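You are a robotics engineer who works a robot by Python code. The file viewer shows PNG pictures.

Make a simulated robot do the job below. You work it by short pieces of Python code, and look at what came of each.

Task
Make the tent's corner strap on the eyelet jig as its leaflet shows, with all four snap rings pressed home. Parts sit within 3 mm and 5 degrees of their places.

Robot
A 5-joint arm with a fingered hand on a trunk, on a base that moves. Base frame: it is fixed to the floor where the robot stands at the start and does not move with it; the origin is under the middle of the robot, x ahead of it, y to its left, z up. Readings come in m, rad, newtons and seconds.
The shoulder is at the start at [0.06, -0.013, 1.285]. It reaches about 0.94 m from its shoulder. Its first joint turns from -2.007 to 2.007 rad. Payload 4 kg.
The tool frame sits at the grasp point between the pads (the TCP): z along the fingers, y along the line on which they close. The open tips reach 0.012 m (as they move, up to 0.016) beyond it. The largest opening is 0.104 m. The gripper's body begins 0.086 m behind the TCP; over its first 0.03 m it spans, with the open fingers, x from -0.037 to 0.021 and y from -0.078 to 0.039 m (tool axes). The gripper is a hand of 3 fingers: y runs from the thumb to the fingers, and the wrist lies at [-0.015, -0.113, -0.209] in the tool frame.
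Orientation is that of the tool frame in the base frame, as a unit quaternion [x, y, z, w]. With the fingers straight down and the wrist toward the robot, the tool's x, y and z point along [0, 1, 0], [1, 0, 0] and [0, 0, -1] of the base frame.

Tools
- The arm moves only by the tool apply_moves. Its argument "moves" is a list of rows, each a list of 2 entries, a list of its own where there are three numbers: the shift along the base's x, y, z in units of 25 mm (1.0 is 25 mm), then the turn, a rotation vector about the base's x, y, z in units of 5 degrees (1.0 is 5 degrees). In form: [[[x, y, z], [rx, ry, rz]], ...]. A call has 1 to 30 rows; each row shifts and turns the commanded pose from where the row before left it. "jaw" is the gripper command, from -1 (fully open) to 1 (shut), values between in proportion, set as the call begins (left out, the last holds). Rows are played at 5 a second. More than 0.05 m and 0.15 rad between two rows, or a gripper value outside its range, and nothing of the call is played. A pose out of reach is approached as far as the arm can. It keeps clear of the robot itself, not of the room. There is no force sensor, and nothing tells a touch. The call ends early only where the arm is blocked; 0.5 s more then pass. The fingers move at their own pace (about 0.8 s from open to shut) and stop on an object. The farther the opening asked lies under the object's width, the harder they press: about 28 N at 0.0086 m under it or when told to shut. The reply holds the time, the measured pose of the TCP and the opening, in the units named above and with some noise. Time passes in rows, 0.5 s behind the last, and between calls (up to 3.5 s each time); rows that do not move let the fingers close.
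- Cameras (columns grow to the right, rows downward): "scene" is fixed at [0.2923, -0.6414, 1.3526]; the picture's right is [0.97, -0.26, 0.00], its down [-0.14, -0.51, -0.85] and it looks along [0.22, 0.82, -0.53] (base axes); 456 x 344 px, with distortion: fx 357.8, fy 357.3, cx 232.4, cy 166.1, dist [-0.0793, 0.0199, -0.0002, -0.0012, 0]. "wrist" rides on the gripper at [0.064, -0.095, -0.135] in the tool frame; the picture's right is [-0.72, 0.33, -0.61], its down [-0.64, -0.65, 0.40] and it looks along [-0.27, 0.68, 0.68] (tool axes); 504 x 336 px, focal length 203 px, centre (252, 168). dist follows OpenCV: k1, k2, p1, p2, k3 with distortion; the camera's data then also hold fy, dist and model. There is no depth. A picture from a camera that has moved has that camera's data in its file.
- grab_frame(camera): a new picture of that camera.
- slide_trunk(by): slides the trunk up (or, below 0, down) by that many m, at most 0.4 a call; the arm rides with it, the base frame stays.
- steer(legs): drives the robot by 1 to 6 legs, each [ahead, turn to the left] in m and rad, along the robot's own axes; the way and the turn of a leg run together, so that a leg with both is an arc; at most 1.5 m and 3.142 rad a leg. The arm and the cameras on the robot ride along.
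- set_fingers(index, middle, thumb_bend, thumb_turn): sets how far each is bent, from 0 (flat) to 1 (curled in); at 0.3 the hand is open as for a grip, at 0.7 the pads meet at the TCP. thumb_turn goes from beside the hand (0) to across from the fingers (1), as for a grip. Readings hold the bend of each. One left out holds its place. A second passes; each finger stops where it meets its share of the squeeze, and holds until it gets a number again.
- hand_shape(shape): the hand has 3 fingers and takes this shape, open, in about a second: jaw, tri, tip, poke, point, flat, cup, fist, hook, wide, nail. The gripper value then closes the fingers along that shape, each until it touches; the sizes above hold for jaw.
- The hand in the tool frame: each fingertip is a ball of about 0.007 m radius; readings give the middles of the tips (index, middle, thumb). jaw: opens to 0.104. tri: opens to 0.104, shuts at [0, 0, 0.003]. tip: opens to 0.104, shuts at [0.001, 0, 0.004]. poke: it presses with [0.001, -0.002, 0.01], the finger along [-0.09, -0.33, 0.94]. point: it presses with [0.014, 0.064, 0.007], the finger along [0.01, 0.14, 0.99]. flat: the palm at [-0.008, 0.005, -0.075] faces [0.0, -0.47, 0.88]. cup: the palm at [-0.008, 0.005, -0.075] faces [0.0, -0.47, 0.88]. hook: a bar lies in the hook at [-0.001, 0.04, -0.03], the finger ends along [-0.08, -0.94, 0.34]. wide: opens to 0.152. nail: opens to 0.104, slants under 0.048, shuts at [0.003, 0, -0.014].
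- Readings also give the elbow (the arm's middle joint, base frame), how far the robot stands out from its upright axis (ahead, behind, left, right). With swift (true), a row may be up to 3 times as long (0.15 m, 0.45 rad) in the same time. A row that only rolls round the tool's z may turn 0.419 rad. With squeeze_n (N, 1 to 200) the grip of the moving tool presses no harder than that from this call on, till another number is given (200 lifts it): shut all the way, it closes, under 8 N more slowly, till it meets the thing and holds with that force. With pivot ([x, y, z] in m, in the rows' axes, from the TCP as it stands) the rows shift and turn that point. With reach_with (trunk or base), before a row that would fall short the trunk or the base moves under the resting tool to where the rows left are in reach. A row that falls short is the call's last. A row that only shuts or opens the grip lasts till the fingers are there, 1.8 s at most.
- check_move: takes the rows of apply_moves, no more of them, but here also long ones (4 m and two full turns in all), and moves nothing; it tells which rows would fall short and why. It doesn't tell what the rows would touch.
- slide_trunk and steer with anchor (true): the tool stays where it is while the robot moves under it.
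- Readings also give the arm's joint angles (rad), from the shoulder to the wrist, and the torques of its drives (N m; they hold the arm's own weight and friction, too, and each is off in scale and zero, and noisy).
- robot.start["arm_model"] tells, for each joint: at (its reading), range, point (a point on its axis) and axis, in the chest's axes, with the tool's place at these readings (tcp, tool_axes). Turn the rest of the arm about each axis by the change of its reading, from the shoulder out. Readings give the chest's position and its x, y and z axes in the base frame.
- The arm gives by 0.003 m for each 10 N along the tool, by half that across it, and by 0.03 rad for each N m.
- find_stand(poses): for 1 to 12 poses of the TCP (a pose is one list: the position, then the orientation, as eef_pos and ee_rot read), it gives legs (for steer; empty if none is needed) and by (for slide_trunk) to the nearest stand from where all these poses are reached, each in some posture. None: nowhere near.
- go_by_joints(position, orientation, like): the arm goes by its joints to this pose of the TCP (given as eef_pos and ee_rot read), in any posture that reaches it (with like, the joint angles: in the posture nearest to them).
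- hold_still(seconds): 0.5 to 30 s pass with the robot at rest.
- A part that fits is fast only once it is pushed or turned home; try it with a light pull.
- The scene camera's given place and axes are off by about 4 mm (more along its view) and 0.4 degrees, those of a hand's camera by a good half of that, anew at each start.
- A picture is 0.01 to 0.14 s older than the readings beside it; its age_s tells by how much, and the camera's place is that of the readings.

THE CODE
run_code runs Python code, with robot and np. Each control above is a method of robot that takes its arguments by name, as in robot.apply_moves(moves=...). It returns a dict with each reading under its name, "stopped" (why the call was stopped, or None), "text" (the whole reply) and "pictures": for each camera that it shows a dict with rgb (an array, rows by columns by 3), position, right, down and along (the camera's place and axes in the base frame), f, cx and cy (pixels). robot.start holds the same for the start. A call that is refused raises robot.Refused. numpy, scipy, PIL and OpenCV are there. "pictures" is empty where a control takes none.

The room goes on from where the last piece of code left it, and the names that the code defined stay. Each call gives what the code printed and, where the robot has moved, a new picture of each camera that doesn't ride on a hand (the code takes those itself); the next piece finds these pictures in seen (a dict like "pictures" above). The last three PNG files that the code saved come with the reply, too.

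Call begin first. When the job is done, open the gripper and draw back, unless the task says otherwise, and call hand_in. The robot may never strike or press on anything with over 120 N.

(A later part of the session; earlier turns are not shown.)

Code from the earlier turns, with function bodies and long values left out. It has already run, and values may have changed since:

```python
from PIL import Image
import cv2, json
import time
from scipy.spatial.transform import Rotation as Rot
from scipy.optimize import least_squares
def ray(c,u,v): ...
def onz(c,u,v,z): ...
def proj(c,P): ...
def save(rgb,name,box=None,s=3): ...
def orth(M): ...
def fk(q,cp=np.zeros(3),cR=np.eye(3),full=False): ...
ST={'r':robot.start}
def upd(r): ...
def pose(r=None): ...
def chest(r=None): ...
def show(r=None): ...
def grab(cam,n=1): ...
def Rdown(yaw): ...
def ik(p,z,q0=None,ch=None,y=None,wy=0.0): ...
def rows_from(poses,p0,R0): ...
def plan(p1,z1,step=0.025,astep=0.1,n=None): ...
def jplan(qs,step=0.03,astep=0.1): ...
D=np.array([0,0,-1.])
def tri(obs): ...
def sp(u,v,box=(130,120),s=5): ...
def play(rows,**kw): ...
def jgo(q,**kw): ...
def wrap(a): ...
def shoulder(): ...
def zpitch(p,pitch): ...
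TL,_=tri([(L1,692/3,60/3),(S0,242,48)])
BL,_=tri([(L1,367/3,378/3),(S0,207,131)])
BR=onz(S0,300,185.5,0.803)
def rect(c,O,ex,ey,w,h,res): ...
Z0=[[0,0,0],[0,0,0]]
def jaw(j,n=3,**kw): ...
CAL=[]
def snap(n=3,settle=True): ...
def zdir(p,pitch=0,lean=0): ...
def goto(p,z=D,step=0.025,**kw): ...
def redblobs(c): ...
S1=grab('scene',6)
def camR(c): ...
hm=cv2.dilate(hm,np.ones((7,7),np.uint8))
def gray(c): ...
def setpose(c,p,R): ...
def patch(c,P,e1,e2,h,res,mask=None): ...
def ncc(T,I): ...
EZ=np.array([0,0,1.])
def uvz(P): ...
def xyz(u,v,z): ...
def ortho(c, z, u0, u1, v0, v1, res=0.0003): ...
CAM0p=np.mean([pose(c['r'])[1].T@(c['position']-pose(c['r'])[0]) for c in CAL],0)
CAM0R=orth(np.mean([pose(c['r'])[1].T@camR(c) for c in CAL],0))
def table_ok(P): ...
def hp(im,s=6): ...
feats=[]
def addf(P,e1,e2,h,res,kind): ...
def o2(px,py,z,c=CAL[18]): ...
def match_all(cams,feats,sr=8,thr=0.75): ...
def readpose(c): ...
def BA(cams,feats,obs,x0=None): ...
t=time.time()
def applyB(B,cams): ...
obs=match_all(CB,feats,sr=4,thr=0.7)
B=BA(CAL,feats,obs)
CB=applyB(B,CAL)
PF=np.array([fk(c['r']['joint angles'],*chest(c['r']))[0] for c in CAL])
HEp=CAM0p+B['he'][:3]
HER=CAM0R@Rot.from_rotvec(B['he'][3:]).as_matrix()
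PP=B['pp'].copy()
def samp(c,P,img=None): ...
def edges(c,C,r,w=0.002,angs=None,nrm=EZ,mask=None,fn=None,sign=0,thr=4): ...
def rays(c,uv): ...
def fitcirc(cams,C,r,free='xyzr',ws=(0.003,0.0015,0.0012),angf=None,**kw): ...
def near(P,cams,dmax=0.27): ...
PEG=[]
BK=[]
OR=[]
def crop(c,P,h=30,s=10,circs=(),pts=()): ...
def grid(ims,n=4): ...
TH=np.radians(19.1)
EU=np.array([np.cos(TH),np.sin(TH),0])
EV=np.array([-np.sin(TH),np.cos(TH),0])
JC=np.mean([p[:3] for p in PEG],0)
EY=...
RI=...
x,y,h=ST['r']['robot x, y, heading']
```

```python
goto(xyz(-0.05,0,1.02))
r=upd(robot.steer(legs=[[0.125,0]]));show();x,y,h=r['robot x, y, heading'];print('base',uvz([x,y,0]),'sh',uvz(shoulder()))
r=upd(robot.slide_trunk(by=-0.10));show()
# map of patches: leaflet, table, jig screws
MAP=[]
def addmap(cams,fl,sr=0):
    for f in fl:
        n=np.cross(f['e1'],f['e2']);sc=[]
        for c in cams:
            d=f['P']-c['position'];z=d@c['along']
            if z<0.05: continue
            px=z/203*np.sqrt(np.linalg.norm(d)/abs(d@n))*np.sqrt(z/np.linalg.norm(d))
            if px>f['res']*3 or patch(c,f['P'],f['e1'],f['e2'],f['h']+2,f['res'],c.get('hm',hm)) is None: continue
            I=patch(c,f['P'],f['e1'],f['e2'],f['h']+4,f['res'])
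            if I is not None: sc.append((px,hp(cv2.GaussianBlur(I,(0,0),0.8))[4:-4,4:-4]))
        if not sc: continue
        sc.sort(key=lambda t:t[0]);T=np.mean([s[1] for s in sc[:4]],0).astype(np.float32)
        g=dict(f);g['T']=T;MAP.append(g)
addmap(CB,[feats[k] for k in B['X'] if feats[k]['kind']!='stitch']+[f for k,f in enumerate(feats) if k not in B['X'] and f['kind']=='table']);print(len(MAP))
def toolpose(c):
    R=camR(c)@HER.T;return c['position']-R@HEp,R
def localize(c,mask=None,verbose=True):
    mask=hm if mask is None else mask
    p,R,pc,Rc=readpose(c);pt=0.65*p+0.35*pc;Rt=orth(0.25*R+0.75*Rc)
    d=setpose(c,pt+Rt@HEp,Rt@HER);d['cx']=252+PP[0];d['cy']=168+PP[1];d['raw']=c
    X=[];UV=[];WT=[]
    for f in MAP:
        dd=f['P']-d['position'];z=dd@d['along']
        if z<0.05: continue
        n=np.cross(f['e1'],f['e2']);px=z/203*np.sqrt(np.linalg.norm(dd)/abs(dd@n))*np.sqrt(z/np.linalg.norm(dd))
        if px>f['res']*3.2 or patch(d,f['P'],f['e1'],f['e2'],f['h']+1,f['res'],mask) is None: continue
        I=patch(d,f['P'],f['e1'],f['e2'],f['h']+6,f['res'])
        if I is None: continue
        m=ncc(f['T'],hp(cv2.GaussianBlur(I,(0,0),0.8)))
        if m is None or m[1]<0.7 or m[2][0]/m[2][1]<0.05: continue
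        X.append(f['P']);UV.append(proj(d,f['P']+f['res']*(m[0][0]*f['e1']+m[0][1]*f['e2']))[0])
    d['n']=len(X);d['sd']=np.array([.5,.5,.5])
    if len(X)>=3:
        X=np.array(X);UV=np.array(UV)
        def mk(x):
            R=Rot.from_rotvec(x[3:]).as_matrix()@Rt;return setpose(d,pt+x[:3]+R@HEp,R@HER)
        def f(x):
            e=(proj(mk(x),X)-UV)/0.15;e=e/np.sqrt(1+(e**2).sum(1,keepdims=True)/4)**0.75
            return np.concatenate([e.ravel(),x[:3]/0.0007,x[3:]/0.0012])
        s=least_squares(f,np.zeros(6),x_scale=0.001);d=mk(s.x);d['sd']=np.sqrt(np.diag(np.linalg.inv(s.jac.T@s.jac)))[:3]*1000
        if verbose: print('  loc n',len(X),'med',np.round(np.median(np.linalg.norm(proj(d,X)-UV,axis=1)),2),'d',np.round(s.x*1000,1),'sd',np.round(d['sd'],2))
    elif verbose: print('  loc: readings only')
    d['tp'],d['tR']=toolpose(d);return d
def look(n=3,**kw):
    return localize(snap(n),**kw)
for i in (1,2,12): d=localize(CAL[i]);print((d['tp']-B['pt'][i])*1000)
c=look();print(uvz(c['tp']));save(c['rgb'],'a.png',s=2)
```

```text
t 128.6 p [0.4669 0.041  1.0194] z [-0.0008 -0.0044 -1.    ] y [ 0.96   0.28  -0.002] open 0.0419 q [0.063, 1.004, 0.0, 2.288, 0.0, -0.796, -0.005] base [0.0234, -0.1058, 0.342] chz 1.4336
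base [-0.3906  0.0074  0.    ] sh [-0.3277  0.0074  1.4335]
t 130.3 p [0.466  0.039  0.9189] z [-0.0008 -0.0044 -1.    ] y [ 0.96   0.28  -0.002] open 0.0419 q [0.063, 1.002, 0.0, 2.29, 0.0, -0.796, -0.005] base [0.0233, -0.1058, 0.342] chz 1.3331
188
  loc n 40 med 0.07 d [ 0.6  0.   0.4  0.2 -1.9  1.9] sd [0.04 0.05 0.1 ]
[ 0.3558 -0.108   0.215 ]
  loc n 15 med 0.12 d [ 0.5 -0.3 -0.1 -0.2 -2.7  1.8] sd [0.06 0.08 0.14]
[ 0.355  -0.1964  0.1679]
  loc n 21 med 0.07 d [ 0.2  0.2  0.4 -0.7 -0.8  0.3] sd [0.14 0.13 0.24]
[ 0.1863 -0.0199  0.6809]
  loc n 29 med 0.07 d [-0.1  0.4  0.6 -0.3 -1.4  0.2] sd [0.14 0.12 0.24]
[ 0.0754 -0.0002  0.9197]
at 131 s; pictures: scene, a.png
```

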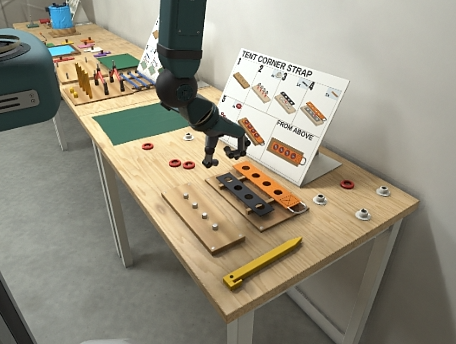

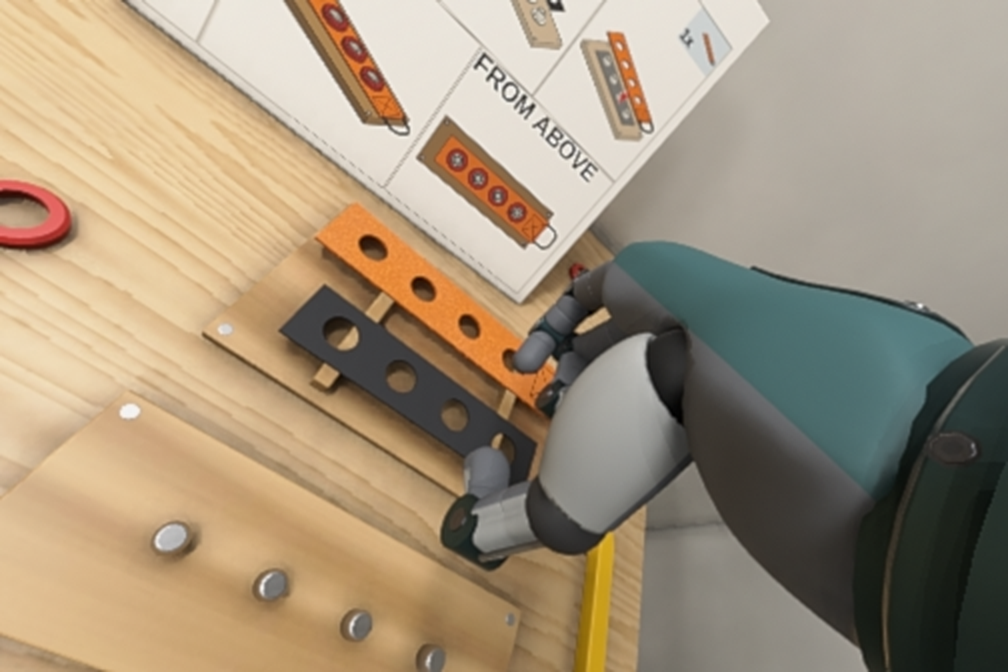

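```python
HER=Rot.from_rotvec(B['he'][3:]).as_matrix()@CAM0R
for i in (1,2,12): d=localize(CAL[i]);print((d['tp']-B['pt'][i])*1000)
LV=[]
for (u,v,z),pi in [((0.07,0.2,0.89),0),((0.10,0.28,0.87),0),((0.15,0.30,0.88),-0.2),((0.13,0.33,0.86),-0.1),((0.10,0.35,0.85),0),((0.02,0.32,0.87),0)]:
    p=xyz(u,v,z);goto(p,zdir(p,pi));LV.append(look())
save(grid([c['rgb'] for c in LV],3),'a.png',s=1.2)
Image.fromarray(grid([crop(c,EY['L']+[0.004,0,-0.006],35,7) for c in LV],3)).save('b.png')
```

```text
loc n 38 med 0.06 d [0.3 0.1 0.2 0.6 0.6 1.8] sd [0.04 0.05 0.12]
[-0.0031 -0.0696 -0.071 ]
  loc n 15 med 0.11 d [ 0.1 -0.2 -0.4  0.2 -0.8  1.5] sd [0.06 0.08 0.14]
[-0.0362 -0.0313 -0.0799]
  loc n 21 med 0.05 d [-0.2  0.4 -0.1 -0.   0.2 -0.3] sd [0.14 0.13 0.24]
[-0.2252  0.1134  0.099 ]
  loc n 20 med 0.09 d [ 0.2  0.6  0.6  0.  -0.2  0.7] sd [0.06 0.07 0.14]
  loc n 7 med 0.14 d [ 0.4  0.1  0.1  0.   0.2 -1. ] sd [0.09 0.13 0.3 ]
  loc n 13 med 0.11 d [-0.1 -0.6 -0.3 -0.2  0.4  0.2] sd [0.09 0.1  0.15]
  loc n 6 med 0.14 d [-0.5 -0.3 -0.9  0.1  0.3 -0.5] sd [0.09 0.1  0.18]
  loc n 8 med 0.09 d [ 0.5  0.3 -0.2 -0.1 -0.2  0.9] sd [0.07 0.09 0.19]
  loc n 22 med 0.14 d [-0.   0.5 -0.6  0.9  0.4  0.6] sd [0.07 0.09 0.14]
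at 142 s; pictures: scene, a.png, b.png
```

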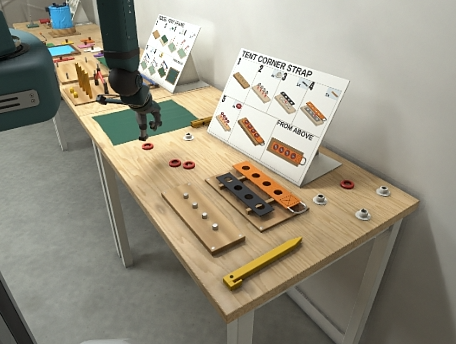

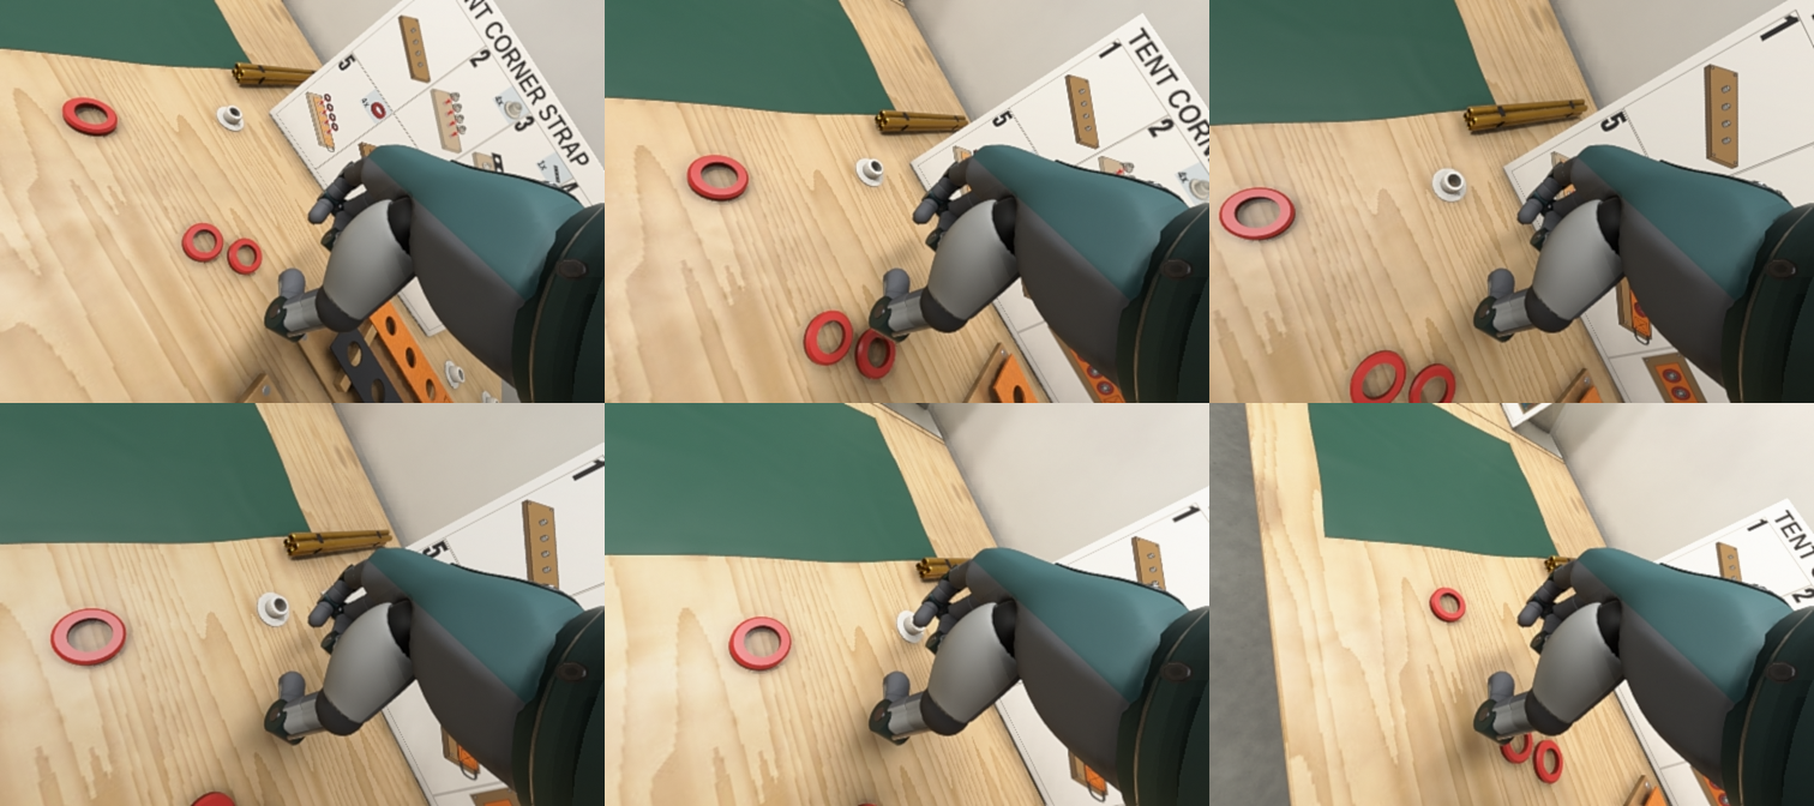

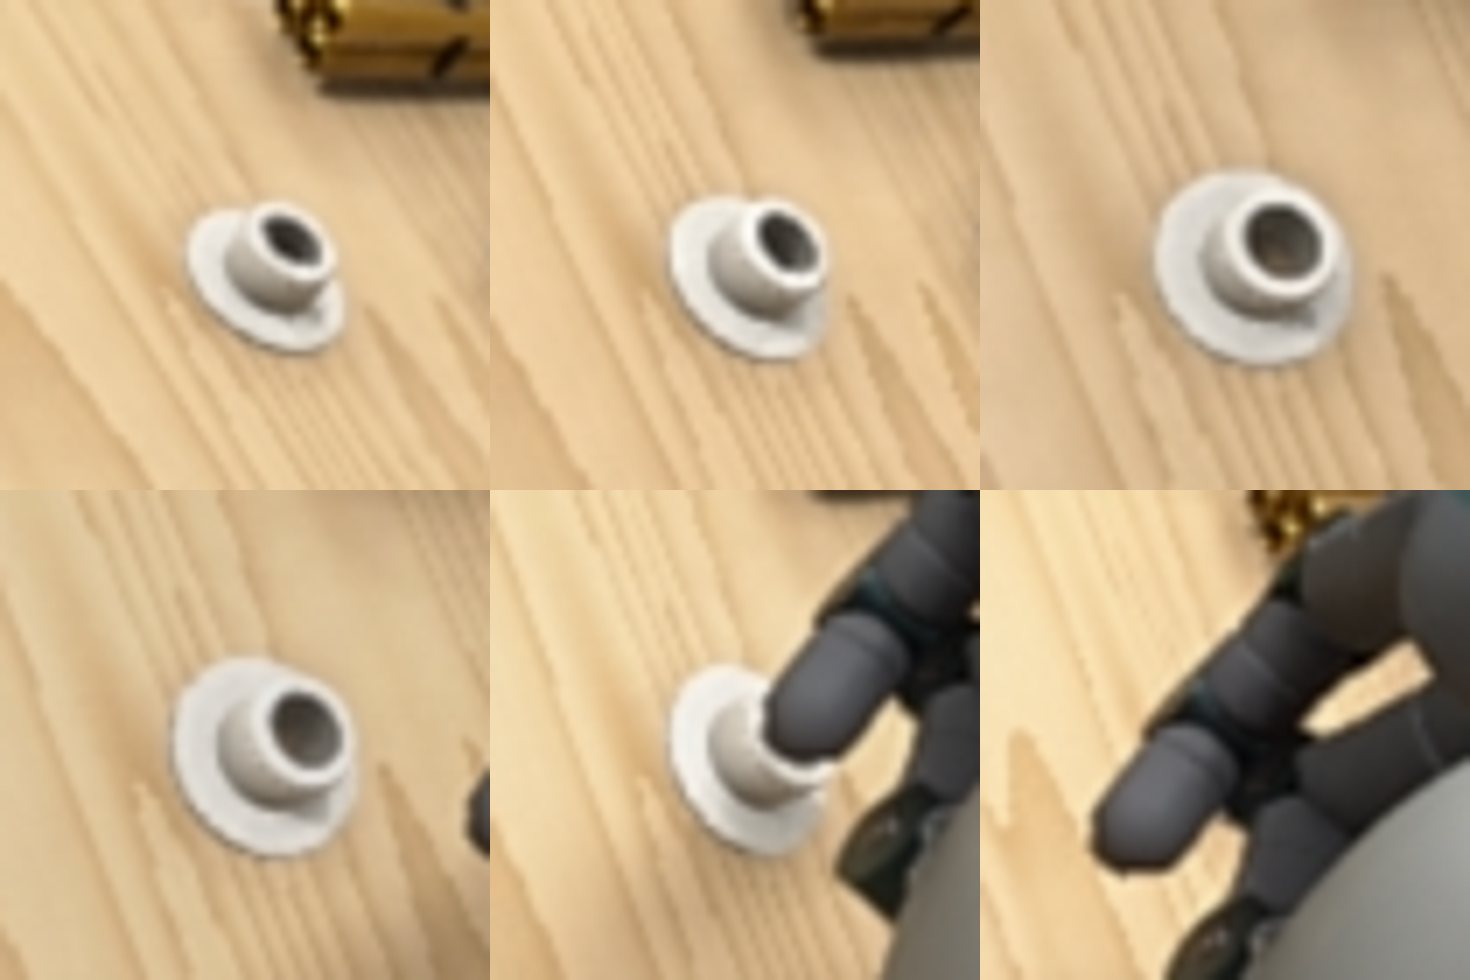

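```python
P,_=tri([(LV[2],*(np.round(proj(LV[2],EY['L']+[0.004,0,-0.006])[0])-35+np.array([1283-980,241])/7-.5)),(LV[0],*(np.round(proj(LV[0],EY['L']+[0.004,0,-0.006])[0])-35+np.array([292,239])/7-.5))]);print(P)
bore,s=fitcirc(LV[:4],P,0.0065,sign=1,ws=(0.002,0.0015,0.001),mask=hm);print('bore',bore,s)
blue=lambda im: im[...,2]-0.8*im[...,0]
def nearside(c,x,hw=1.9):
    d=c['position']-x[:3];a=np.arctan2(d[1],d[0]);return a+np.linspace(-hw,hw,40)
def farside(c,x,hw=1.2): return nearside(c,x,hw)+np.pi
fl,s=fitcirc(LV[:5],[*bore[:2],0.802],0.017,fn=blue,sign=-1,angf=nearside,mask=hm,thr=2);print('flange',fl,s)
Image.fromarray(grid([crop(c,fl[:3]+[0,0,0.005],22,11,[(bore[:3],bore[3]),(fl[:3],fl[3]),([*bore[:2],0.802],0.01,(255,0,0)),(bore[:3]-[0,0,0.001],0.01,(0,0,255))]) for c in LV[:4]+[CB[16],CB[17]]],3)).save('a.png')
red=lambda im: (im[...,0]-im[...,1])
ims=[]
for k in 'ABC':
    C0=RI[k]+[0.006,0.003,0];cs=near(C0,LV,0.3)
    xi,s=fitcirc(cs,C0,0.0103,fn=red,sign=1,angf=lambda c,x:nearside(c,x,1.3),mask=hm,ws=(0.004,0.002,0.001));print(k,'inner near (top edge)',xi,s)
    xb,s=fitcirc(cs,[*xi[:2],0.801],0.0103,fn=red,sign=1,angf=farside,mask=hm,free='zr',ws=(0.002,0.002,0.001));print(k,'inner far (bottom edge)',xb,s)
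    xo,s=fitcirc(cs,[*xi[:2],0.805],0.0175,fn=red,sign=-1,angf=farside,mask=hm,free='zr');print(k,'outer far',xo,s)
    xn,s=fitcirc(cs,[*xi[:2],0.801],0.0175,fn=red,sign=-1,angf=lambda c,x:nearside(c,x,1.2),mask=hm,free='zr');print(k,'outer near',xn,s)
    RI[k]=xi[:3]
ims=[crop(c,RI['C'],35,7,[(xi[:3],xi[3]),(xo[:3],xo[3]),(xn[:3],xn[3],(0,0,255))]) for c in LV]
Image.fromarray(grid(ims,3)).save('b.png')
```

```text
[0.4322 0.4219 0.8164]
bore [0.4322 0.4216 0.8167 0.0066] (192, 0.179)
flange [0.4326 0.4222 0.8028 0.0179] (180, 0.146)
A inner near (top edge) [0.3682 0.2683 0.8082 0.0108] (120, 0.098)
A inner far (bottom edge) [0.3682 0.2683 0.8057 0.0112] (113, 0.163)
A outer far [0.3682 0.2683 0.8069 0.0173] (105, 0.17)
A outer near [0.3682 0.2683 0.8048 0.0178] (143, 0.123)
B inner near (top edge) [0.405  0.2483 0.8076 0.0099] (140, 0.117)
B inner far (bottom edge) [0.405  0.2483 0.8014 0.0128] (109, 0.265)
B outer far [0.405  0.2483 0.8072 0.0177] (101, 0.292)
B outer near [0.405  0.2483 0.804  0.0171] (133, 0.225)
C inner near (top edge) [0.2964 0.3923 0.8098 0.011 ] (240, 0.085)
C inner far (bottom edge) [0.2964 0.3923 0.804  0.0115] (240, 0.189)
C outer far [0.2964 0.3923 0.8059 0.0181] (240, 0.18)
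C outer near [0.2964 0.3923 0.8056 0.018 ] (240, 0.194)
at 142 s; pictures: a.png, b.png
```

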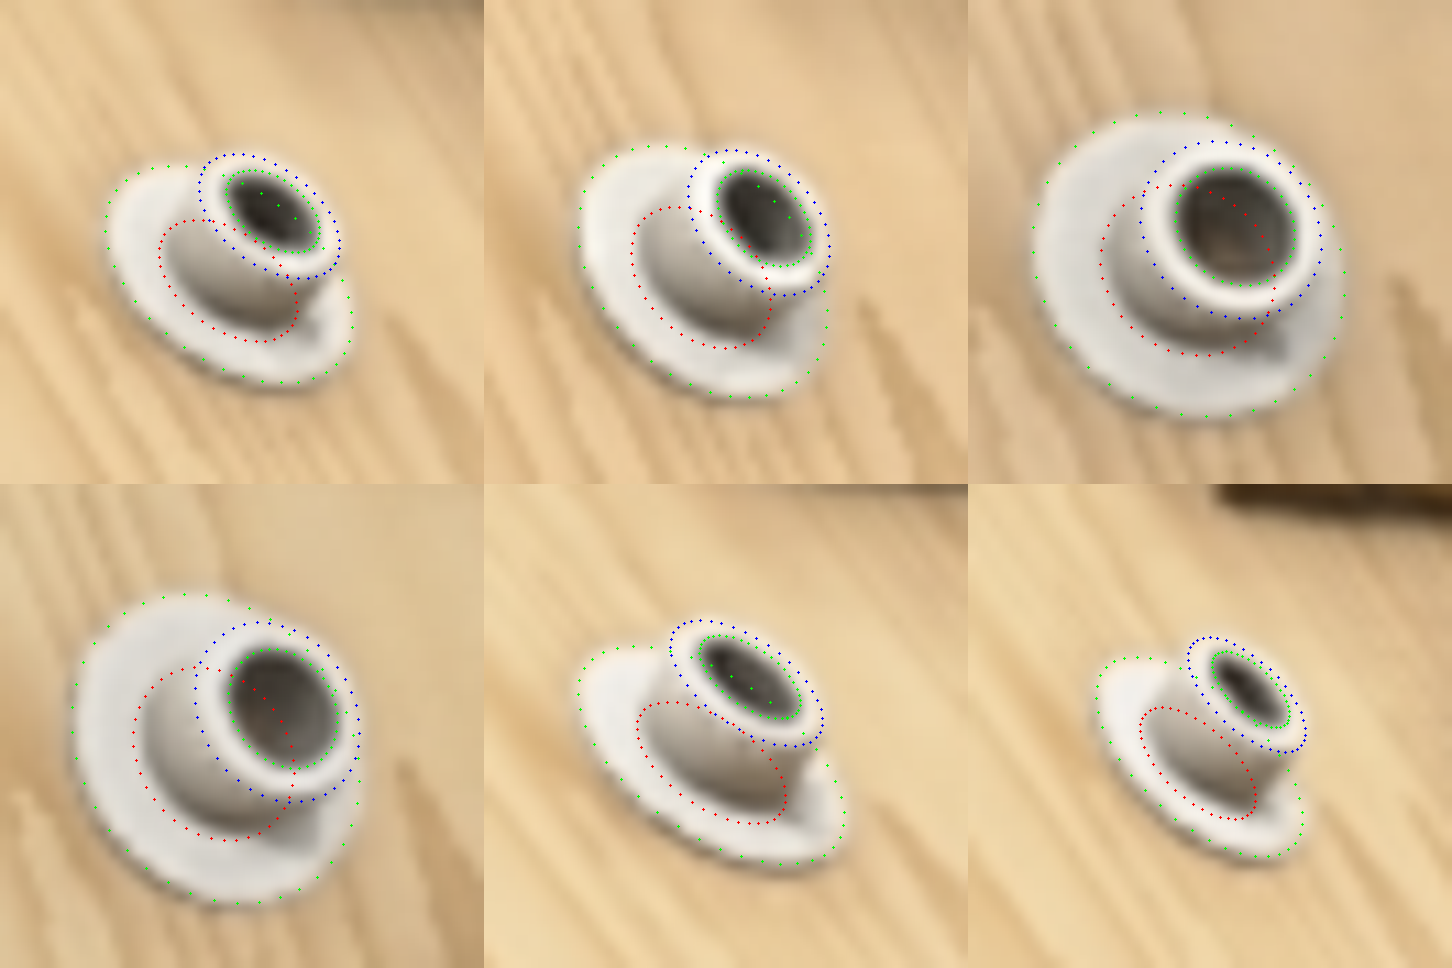

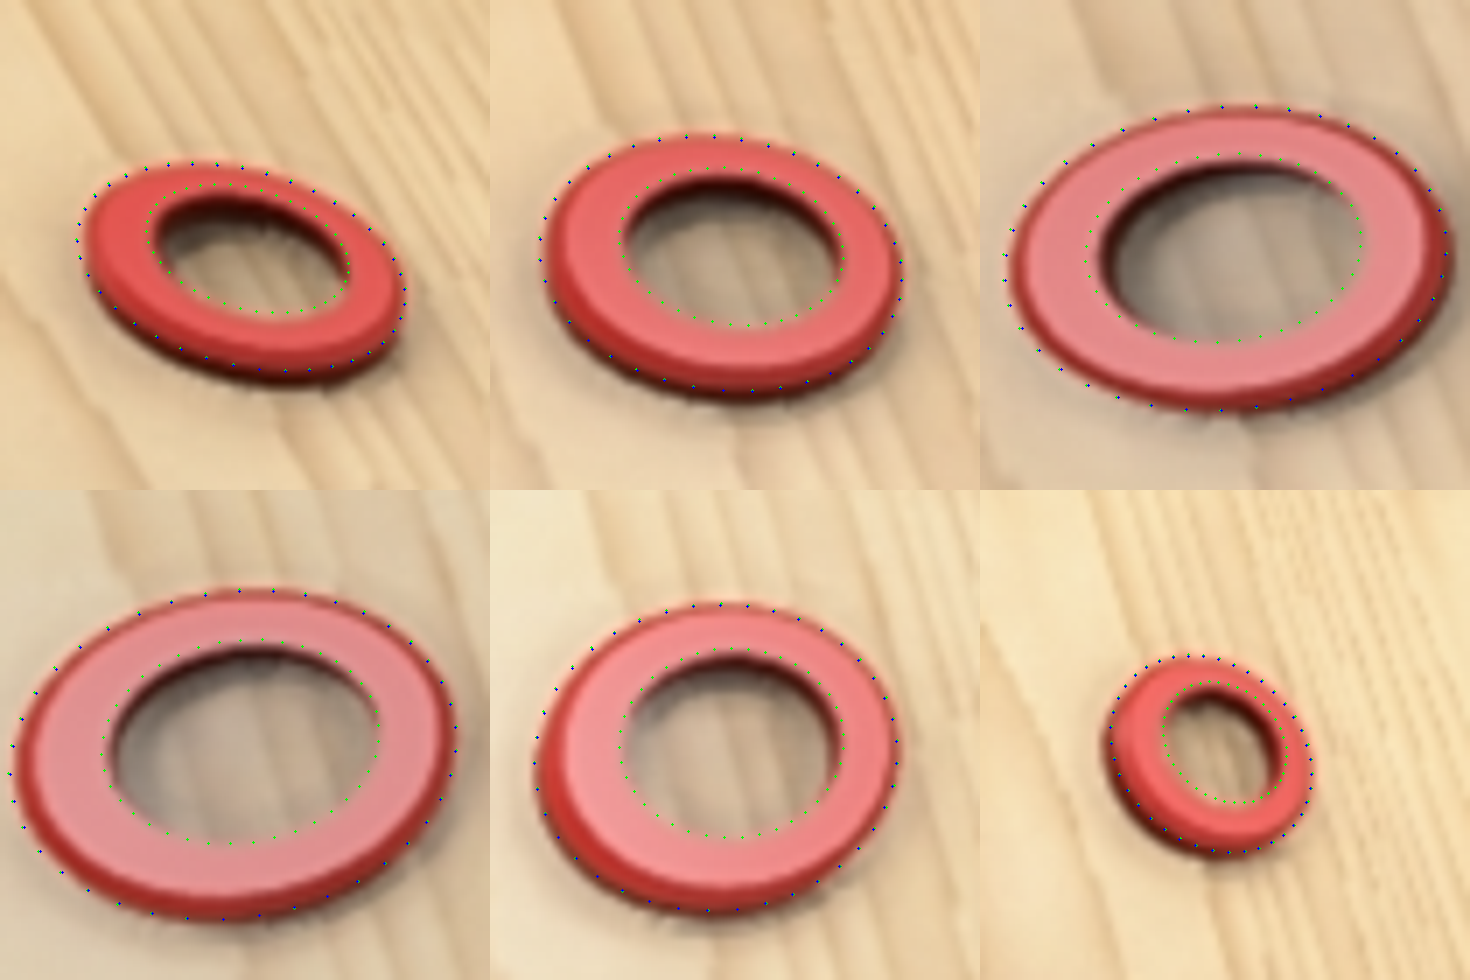

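```python
EY['L']=np.array([0.4324,0.4219,0.80])
goto(EY['L']+[0,0,0.075])
ims=[]
for sh in('tri',):
    upd(robot.hand_shape(shape=sh))
    for j in(0.0,0.2,0.4,0.6,0.7,0.8):
        r=jaw(j);print(sh,j,r['opening'],r['bend'],r['fingertips'])
        ims.append(grab('wrist')['rgb'][130:300,190:350])
save(grid(ims,3),'a.png',s=2.5)
jaw(0.1)
```

```text
tri 0.0 0.05 [0.5, 0.5, 0.51, 1.0] [[0.0099, 0.033, 0.0038], [-0.0087, 0.0334, 0.0045], [-0.0005, -0.0335, 0.0036]]
tri 0.2 0.0389 [0.54, 0.54, 0.56, 1.0] [[0.0086, 0.0268, 0.0042], [-0.0092, 0.0278, 0.0037], [0.0001, -0.0281, 0.0026]]
tri 0.4 0.0295 [0.58, 0.58, 0.59, 1.0] [[0.0094, 0.0223, 0.0044], [-0.0086, 0.0222, 0.0039], [-0.0004, -0.0222, 0.0027]]
tri 0.6 0.0179 [0.63, 0.62, 0.63, 1.0] [[0.008, 0.0163, 0.0045], [-0.0089, 0.0174, 0.0031], [-0.0001, -0.0162, 0.0027]]
tri 0.7 0.0163 [0.64, 0.64, 0.64, 1.0] [[0.0084, 0.0146, 0.0041], [-0.0084, 0.0155, 0.0034], [0.0002, -0.0146, 0.0021]]
tri 0.8 0.0114 [0.67, 0.67, 0.66, 1.0] [[0.0091, 0.0124, 0.0034], [-0.0085, 0.0109, 0.0029], [-0.0006, -0.012, 0.0018]]
at 154 s; pictures: scene, a.png
```

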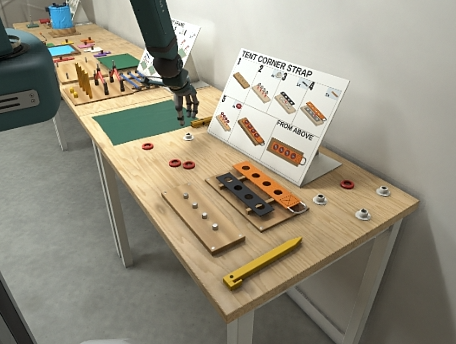

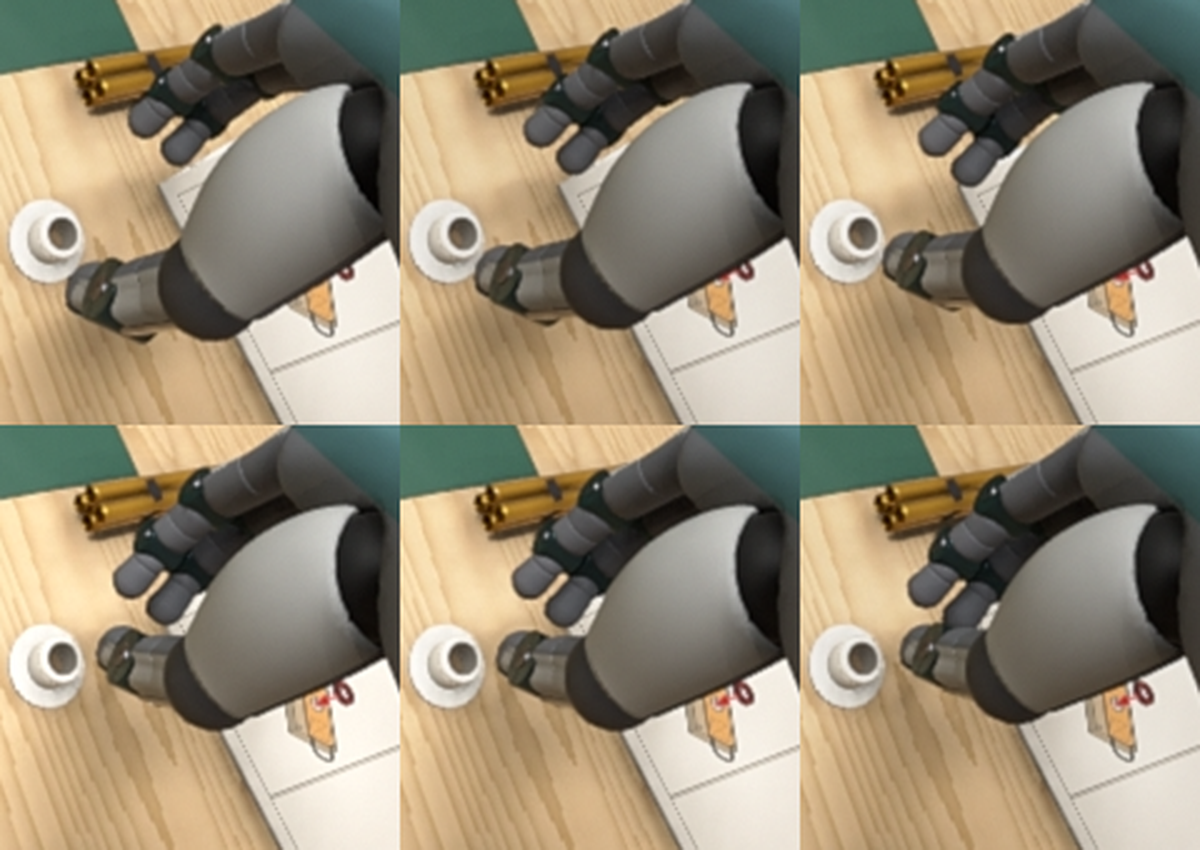

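```python
hm2=hm.copy()
cv2.fillPoly(hm2,[np.array([(232,180),(240,160),(270,135),(300,125),(330,250),(250,275),(205,265),(205,228),(222,205)])],1)
OBJ={'L':EY['L'],'A':RI['A'],'B':RI['B'],'C':RI['C'],'D':RI['D']+[0.006,0,0],'R1':EY['R1']+[0.008,0,0],'R2':EY['R2']+[0.008,0,0],'R3':EY['R3']+[0.008,0,0]}
def table_ok(P):
    u,v,_=uvz(P)
    if not(-0.075<u<0.5 and -0.245<v<0.46): return False
    if -0.056<u<0.055 and -0.15<v<0.135: return False
    if 0.07<u<0.27 and -0.165<v<0.14: return False
    if u>0.21-0.0 and v>-0.06 and u>0.26-(v+0.04)*0.115: return False
    if v<-0.15 and v>-0.235 and u<0.16: return False
    if v>0.42 and u>0.2: return False
    for q in OBJ.values():
        if np.hypot(*(P[:2]-q[:2]))<0.037: return False
    return True
def growmap(cams,mask,res=0.0007,dmax=0.27,sep=0.011):
    new=[]
    for c in cams:
        c['hm']=mask
        im=ortho(c,B['tz'],-0.08,0.5,-0.25,0.46,res).astype(np.float32).mean(2)
        im=cv2.GaussianBlur(im,(0,0),1);me=cv2.cornerMinEigenVal(im,15,ksize=3)
        pts=cv2.goodFeaturesToTrack(im,3000,0.00005,10,blockSize=15)
        for x,y in pts[:,0]:
            P=xyz(0.5-y*res,0.46-x*res,B['tz'])
            if not table_ok(P) or np.linalg.norm(P-c['position'])>dmax or patch(c,P,EU,EV,19,res,mask) is None: continue
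            if any(np.abs(f['P']-P).max()<sep for f in MAP+new): continue
            T=hp(cv2.GaussianBlur(patch(c,P,EU,EV,18,res),(0,0),0.8))
            gy,gx=np.gradient(T[4:-4,4:-4]);ev=np.linalg.eigvalsh(np.cov(np.stack([gx.ravel(),gy.ravel()])))
            if ev[0]<0.06 or ev[0]/ev[1]<0.07: continue
            new.append(dict(P=P,e1=EU,e2=EV,h=14,res=res,kind='table'))
    addmap(cams,new);print('map',len(MAP))
growmap(LV,hm);growmap(CB,hm)
def rel(d,rv=(0,0,0),n=1,hold=1,**kw):
    d=np.array(d,float);rv=np.array(rv,float)
    return play([[(d/n/0.025).tolist(),(rv/n/np.radians(5)).tolist()]]*n+[Z0]*hold,**kw)
c=look(mask=hm2);p0=c['tp'];print(c['tR'][:,2])
for d in ([0,0,0],[0.001,0,0],[0.001,0,0],[-0.001,0,0],[-0.001,0,0],[0,0.0005,0],[0,0.0005,0],[0,-0.001,0],[0,0,-0.002],[0,0,-0.002],[0,0,0.002]):
    rel(d);c=look(2,mask=hm2,verbose=False);print(np.array(d)*1000,np.round((c['tp']-p0)*1000,2),c['n'],np.round(c['tR'][:,2],4),ST['r']['eef_pos']);p0=c['tp']
```

```text
map 232
map 276
  loc n 18 med 0.13 d [ 0.1  0.6  0.9  0.4  0.4 -0.7] sd [0.09 0.1  0.19]
[-0.0031 -0.0024 -1.    ]
[0 0 0] [-0.02  0.02  0.01] 18 [-0.0031 -0.0024 -1.    ] [0.43, 0.4212, 0.8722]
[1. 0. 0.] [ 1.48 -0.04 -0.24] 18 [-0.0033 -0.003  -1.    ] [0.4306, 0.4217, 0.8726]
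[1. 0. 0.] [ 1.37 -0.06  0.86] 20 [-0.0022 -0.0022 -1.    ] [0.4329, 0.4208, 0.8734]
[-1.  0.  0.] [-0.09  0.23 -0.22] 20 [-0.0019 -0.0022 -1.    ] [0.4328, 0.421, 0.8732]
[-1.  0.  0.] [-1.07  0.48 -0.13] 20 [-0.0023 -0.0011 -1.    ] [0.4316, 0.4219, 0.873]
[0.  0.5 0. ] [-0.89  0.5   0.87] 20 [-0.0039 -0.0014 -1.    ] [0.4316, 0.423, 0.8751]
[0.  0.5 0. ] [ 0.02 -0.03 -0.07] 20 [-0.0039 -0.0014 -1.    ] [0.4317, 0.423, 0.875]
[ 0. -1.  0.] [-0.4  -0.71  0.12] 20 [-0.0023 -0.0029 -1.    ] [0.4309, 0.423, 0.8747]
[ 0.  0. -2.] [ 0.38 -0.39 -2.91] 21 [-0.0034 -0.0006 -1.    ] [0.4309, 0.4223, 0.8716]
[ 0.  0. -2.] [-0.06  0.22 -2.21] 20 [-0.0028 -0.0013 -1.    ] [0.4312, 0.4218, 0.8691]
[0. 0. 2.] [-0.98  0.65  1.12] 20 [-0.0038 -0.0027 -1.    ] [0.4295, 0.422, 0.87]
at 166 s; pictures: scene
```

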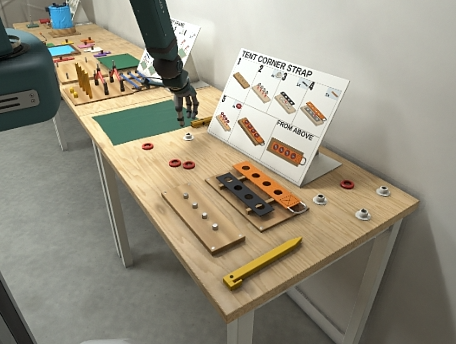

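```python
for d in (-0.002,-0.005,-0.01,0.002,0.005,0.01,-0.001,-0.001):
    t0=ST['r']['clock'];upd(robot.slide_trunk(by=d));t1=ST['r']['clock'];c=look(2,mask=hm2,verbose=False);print(d*1000,np.round((c['tp']-p0)*1000,2),c['n'],np.round(c['tR'][:,2],4),ST['r']['eef_pos'],round(t1-t0,2));p0=c['tp']
```

```text
-2.0 [-0.2  -0.97 -1.47] 20 [-0.0044 -0.0013 -1.    ] [0.4303, 0.4219, 0.8681] 0.5
-5.0 [-0.08  0.3  -4.96] 21 [-0.0032 -0.0006 -1.    ] [0.4297, 0.4219, 0.8646] 0.5
-10.0 [  1.     0.07 -10.05] 20 [-0.0033 -0.0009 -1.    ] [0.4317, 0.4211, 0.8537] 0.9
2.0 [-0.11  0.11  1.95] 20 [-0.0034 -0.0016 -1.    ] [0.4303, 0.4214, 0.8564] 0.6
5.0 [-0.25 -0.57  4.96] 21 [-0.0032 -0.0015 -1.    ] [0.4305, 0.4209, 0.8594] 0.8
10.0 [0.09 0.62 9.8 ] 21 [-0.0033 -0.0006 -1.    ] [0.4296, 0.4226, 0.8716] 0.8
-1.0 [-0.08  0.23 -1.02] 19 [-0.0029 -0.002  -1.    ] [0.4305, 0.4208, 0.8683] 0.5
-1.0 [-0.24 -0.81 -1.27] 20 [-0.0031 -0.0021 -1.    ] [0.4293, 0.421, 0.8664] 0.6
at 175 s; pictures: scene
```

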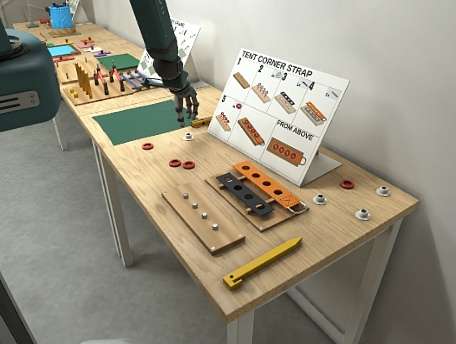

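```python
def move_from(c,p1,z1=D,step=0.02,gain=1.0,hold=1,**kw):
    p0,R0=c['tp'],c['tR'];z0=R0[:,2];p1=p0+gain*(np.array(p1)-p0);z1=z0+gain*(np.array(z1)-z0);z1=z1/np.linalg.norm(z1)
    ang=np.arccos(np.clip(z0@z1,-1,1));n=max(1,int(np.ceil(max(np.linalg.norm(p1-p0)/step,ang/0.05))))
    q,e=ik(p0,z0);Rs=fk(q,*chest())[1];out=[]
    for t in np.linspace(0,1,n+1)[1:]:
        z=z0+(z1-z0)*t;z/=np.linalg.norm(z);p=p0+(p1-p0)*t;q,e=ik(p,z,q)
        if e>0.003: raise Exception('IK err %f %s'%(e,q))
        out.append((p,fk(q,*chest())[1]))
    return play(rows_from(out,p0,Rs)+[Z0]*hold,**kw)
MASK={'m':hm2}
def lk(n=2,verbose=False): 
    c=look(n,mask=MASK['m'],verbose=verbose);ST['c']=c;return c
def servo(p1,z1=D,tol=0.0005,ztol=0.0008,atol=0.006,it=5,step=0.02,c=None,**kw):
    c=c or lk()
    for i in range(it+1):
        e=np.array(p1)-c['tp'];ea=np.linalg.norm(np.array(z1)-c['tR'][:,2])
        if (np.hypot(*e[:2])<tol and abs(e[2])<ztol and ea<atol) or i==it: break
        r=move_from(c,p1,z1,step=step,gain=1.0 if np.linalg.norm(e)>0.002 else 0.7,**kw);c=lk()
        if r.get('stopped'): e=np.array(p1)-c['tp'];break
    print(' servo it',i,'err',np.round(e*1000,2),'ang',round(ea,4),'n',c['n'],'sd',np.round(c['sd'],2));return c
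def find_eyelet(cams,P,zb=0.8004,ws=(0.004,0.002,0.001)):
    b,s=fitcirc(cams,[P[0],P[1],zb+0.0163],0.0066,free='xy',sign=1,ws=ws,mask=MASK['m']);
    f,s2=fitcirc(cams,[*(P[:2] if b is None else b[:2]),zb+0.0024],0.0179,free='xy',fn=blue,sign=-1,angf=nearside,mask=MASK['m'],thr=2,ws=(0.002,0.001))
    print(' bore',b,s,'flange',f,s2);return b,f
def radial(P):
    d=np.array(P)-shoulder();d[2]=0;return d/np.linalg.norm(d)
c=lk();b,f=find_eyelet([c],EY['L'])
P=EY['L'].copy();G=P-0.0014*radial(P)
c=servo([G[0],G[1],0.84],c=c);c=servo([G[0],G[1],0.8155],c=c,step=0.01)
c=lk(3);Image.fromarray(crop(c,P+[0,0,0.01],60,8,[(P+[0,0,0.0167],0.0066),(P+[0,0,0.0028],0.0179)])).save('a.png');print(ST['r']['fingertips'])
```

```text
bore None None flange [0.4326 0.4222 0.8028 0.0179] (28, 0.153)
 servo it 2 err [-0.2  -0.41 -0.19] ang 0.004 n 19 sd [0.06 0.07 0.16]
 servo it 5 err [-0.   -0.61 -0.58] ang 0.007 n 18 sd [0.05 0.07 0.15]
[[0.009, 0.0296, 0.004], [-0.0091, 0.031, 0.0043], [0.0003, -0.0315, 0.0028]]
at 184 s; pictures: scene, a.png
```

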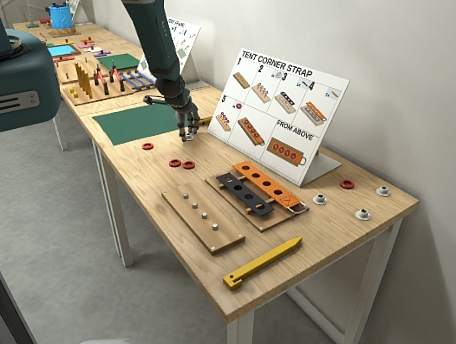

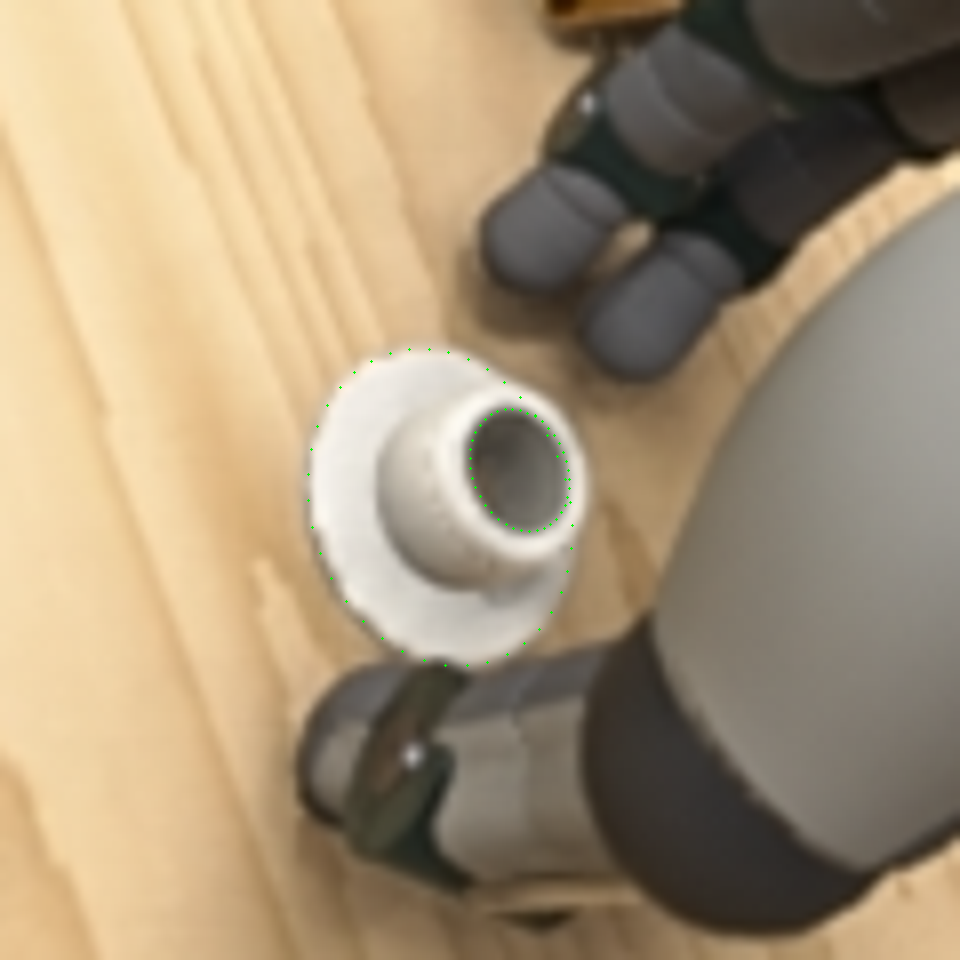

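```python
r=jaw(0.55,squeeze_n=8);r=jaw(1.0,n=5,squeeze_n=8);print(r['opening'],r['fingertips'])
c1=lk(3);i1=crop(c1,P+[0,0,0.01],40,9,[(P+[0,0,0.0167],0.0066),(P+[0,0,0.0028],0.0179)])
rel([0,0,0.02],n=3);print(ST['r']['opening'],ST['r']['fingertips'])
c2=lk(3);dp=c2['tp']-c1['tp'];i2=crop(c2,P+dp+[0,0,0.01],40,9,[(P+dp+[0,0,0.0167],0.0066),(P+dp+[0,0,0.0028],0.0179)])
Image.fromarray(grid([i1,i2],2)).save('a.png')
```

```text
0.0143 [[0.0085, 0.0133, 0.004], [-0.0091, 0.015, 0.0033], [-0.0002, -0.015, 0.0031]]
0.0143 [[0.0085, 0.0133, 0.004], [-0.0094, 0.0144, 0.0034], [0.0007, -0.0136, 0.0029]]
at 190 s; pictures: scene, a.png
```

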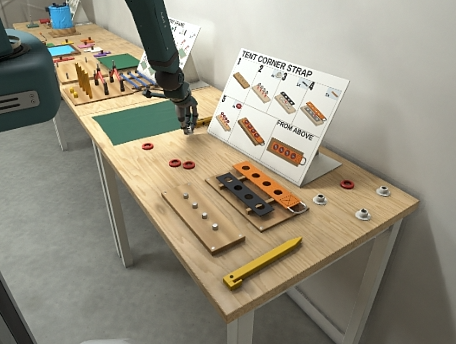

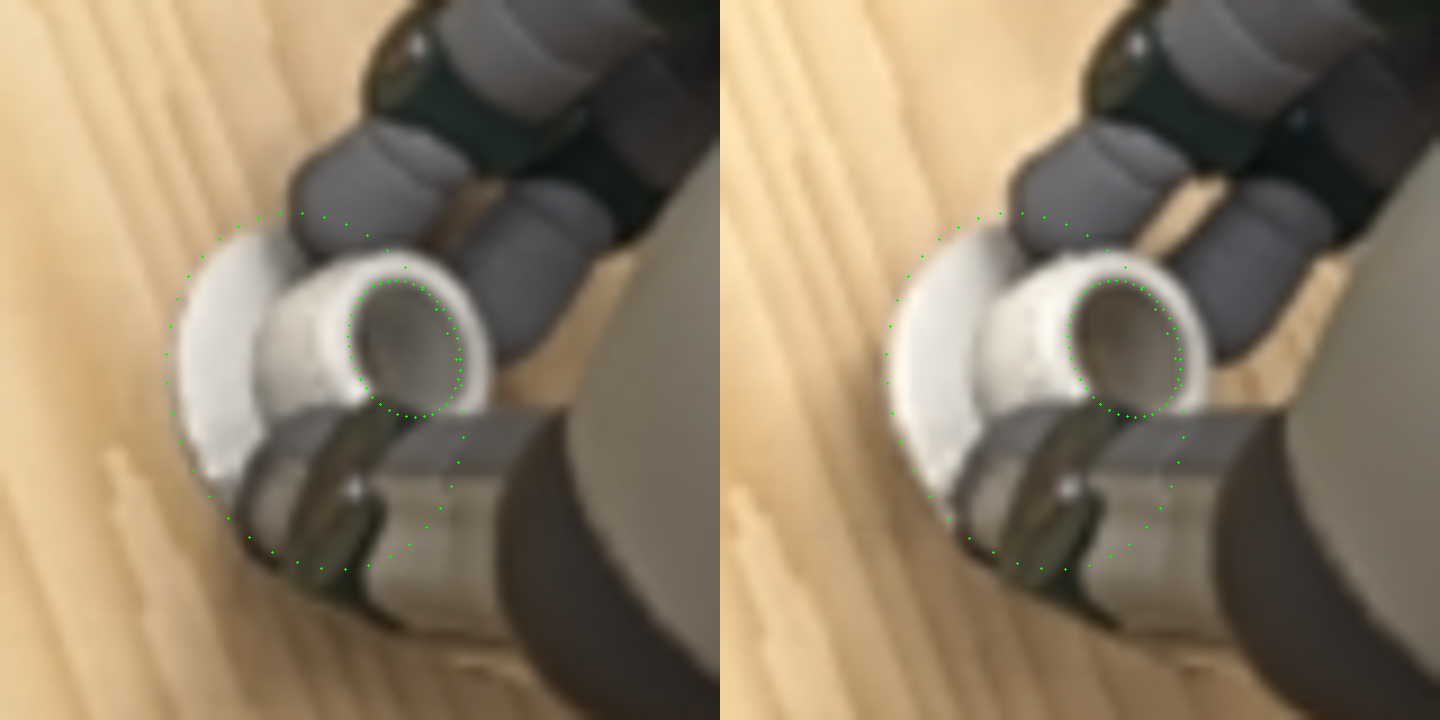

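```python
def nrm_of(t): n=np.array([t[0],t[1],1.]);return n/np.linalg.norm(n)
def circ_pts(C,r,n,angs):
    e1=np.cross([0,1.,0],n);e1/=np.linalg.norm(e1);e2=np.cross(n,e1)
    return C+r*(np.cos(angs)[:,None]*e1+np.sin(angs)[:,None]*e2)
def fitmodel(views,P0,specs,t0=(0,0),sp=(0.003,0.003,0.0007),stilt=0.03,ws=(0.0025,0.0015,0.001)):
    # specs: (height, radius, angle function(c,x)->world angles, kwargs)
    x=np.array([*P0,*t0],float);x0=x.copy()
    for w in ws:
        n=nrm_of(x[3:]);E=[]
        for c in views:
            for h,r,af,kw in specs:
                kw=dict(kw);ww=min(w,kw.pop('wmax',1))
                uv=edges(c,x[:3]+h*n,r,ww,angs=af(c,x),nrm=n,**kw)
                if len(uv): E.append((c['position'],rays(c,uv),h,r))
        def f(y):
            n=nrm_of(y[3:]);o=[]
            for O,d,h,r in E:
                C=y[:3]+h*n;X=O+d*(((C-O)@n)/(d@n))[:,None];e=(np.linalg.norm(X-C,axis=1)-r)/0.0003
                o.append(e/(1+e*e/2)**0.4)
            return np.concatenate(o+[(y[:3]-x0[:3])/sp,(y[3:]-x0[3:])/stilt])
        s=least_squares(f,x,x_scale=[.001,.001,.001,.02,.02]);x=s.x
    return x,([len(e[1]) for e in E],round(float(np.median(np.abs(s.fun[:-5]))*0.3),2))
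def toolang(a0,a1,n=30):
    # angles in degrees from tool +x towards tool +y
    def af(c,x):
        a=np.radians(np.linspace(a0,a1,n));d=np.cos(a)[:,None]*c['tR'][:,0]+np.sin(a)[:,None]*c['tR'][:,1];return np.arctan2(d[:,1],d[:,0])
    return af
def overlay(c,x,specs,h=40,s=9,extra=()):
    n=nrm_of(x[3:]);Pc=x[:3]+0.005*n;im=crop(c,Pc,h,s,extra);u,v=np.round(proj(c,Pc)[0])
    for hh,r,af,kw in specs:
        for k in (proj(c,circ_pts(x[:3]+hh*n,r,n,af(c,x)))-[u-h,v-h]+.5)*s: cv2.circle(im,(int(k[0]),int(k[1])),1,(0,255,255),-1)
    return im
EYS=[(0.0163,0.0066,toolang(-30,240,45),dict(sign=1)),(0.0024,0.0179,toolang(-40,35,24),dict(fn=blue,sign=-1,thr=2)),(0.0024,0.0097,toolang(-45,10,12),dict(sign=1,thr=2,wmax=0.0015))]
print('on table',fitmodel([c],[*P[:2],0.8004],EYS),P)
def held(c,specs,loc0,tl0=(0,0,-1),**kw):
    n0=c['tR']@np.array(tl0);x,s=fitmodel([c],c['tp']+c['tR']@np.array(loc0),specs,t0=n0[:2]/n0[2],**kw)
    loc=c['tR'].T@(x[:3]-c['tp']);nl=c['tR'].T@nrm_of(x[3:]);print(' held',np.round(loc*1000,2),np.round(nl,3),s);return x,loc,nl
loc0=np.array([0,0.001,c1['tp'][2]-0.8004])
x1,_,_=held(c1,EYS,loc0);x2,loc,nl=held(c2,EYS,loc0)
PG=[xyz(0,v,0.8243) for v in(0.069,0.023,-0.023,-0.069)]
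rel([0,0,0.05],n=3);goto(xyz(0.0,0.15,0.885));goto(PG[0]+[0,0,0.035]);c3=lk(3,True);x3,loc,nl=held(c3,EYS,loc0)
Image.fromarray(grid([overlay(c2,x2,EYS),overlay(c3,x3,EYS,extra=[(PG[0],0.0049)])],2)).save('a.png')
```

```text
on table (array([ 0.4327,  0.4222,  0.8003, -0.0338, -0.0128]), ([45, 24, 12], 0.15)) [0.4324 0.4219 0.8   ]
 held [-1.61  1.71 16.07] [ 0.044  0.011 -0.999] ([42, 24, 12], 0.13)
 held [-1.07  0.92 15.02] [ 0.05   0.004 -0.999] ([44, 24, 12], 0.1)
  loc n 75 med 0.08 d [0.  0.2 0.9 0.9 0.4 0.5] sd [0.03 0.04 0.12]
 held [-0.47  0.46 14.7 ] [ 0.039  0.004 -0.999] ([40, 24, 11], 0.1)
at 195 s; pictures: scene, a.png
```

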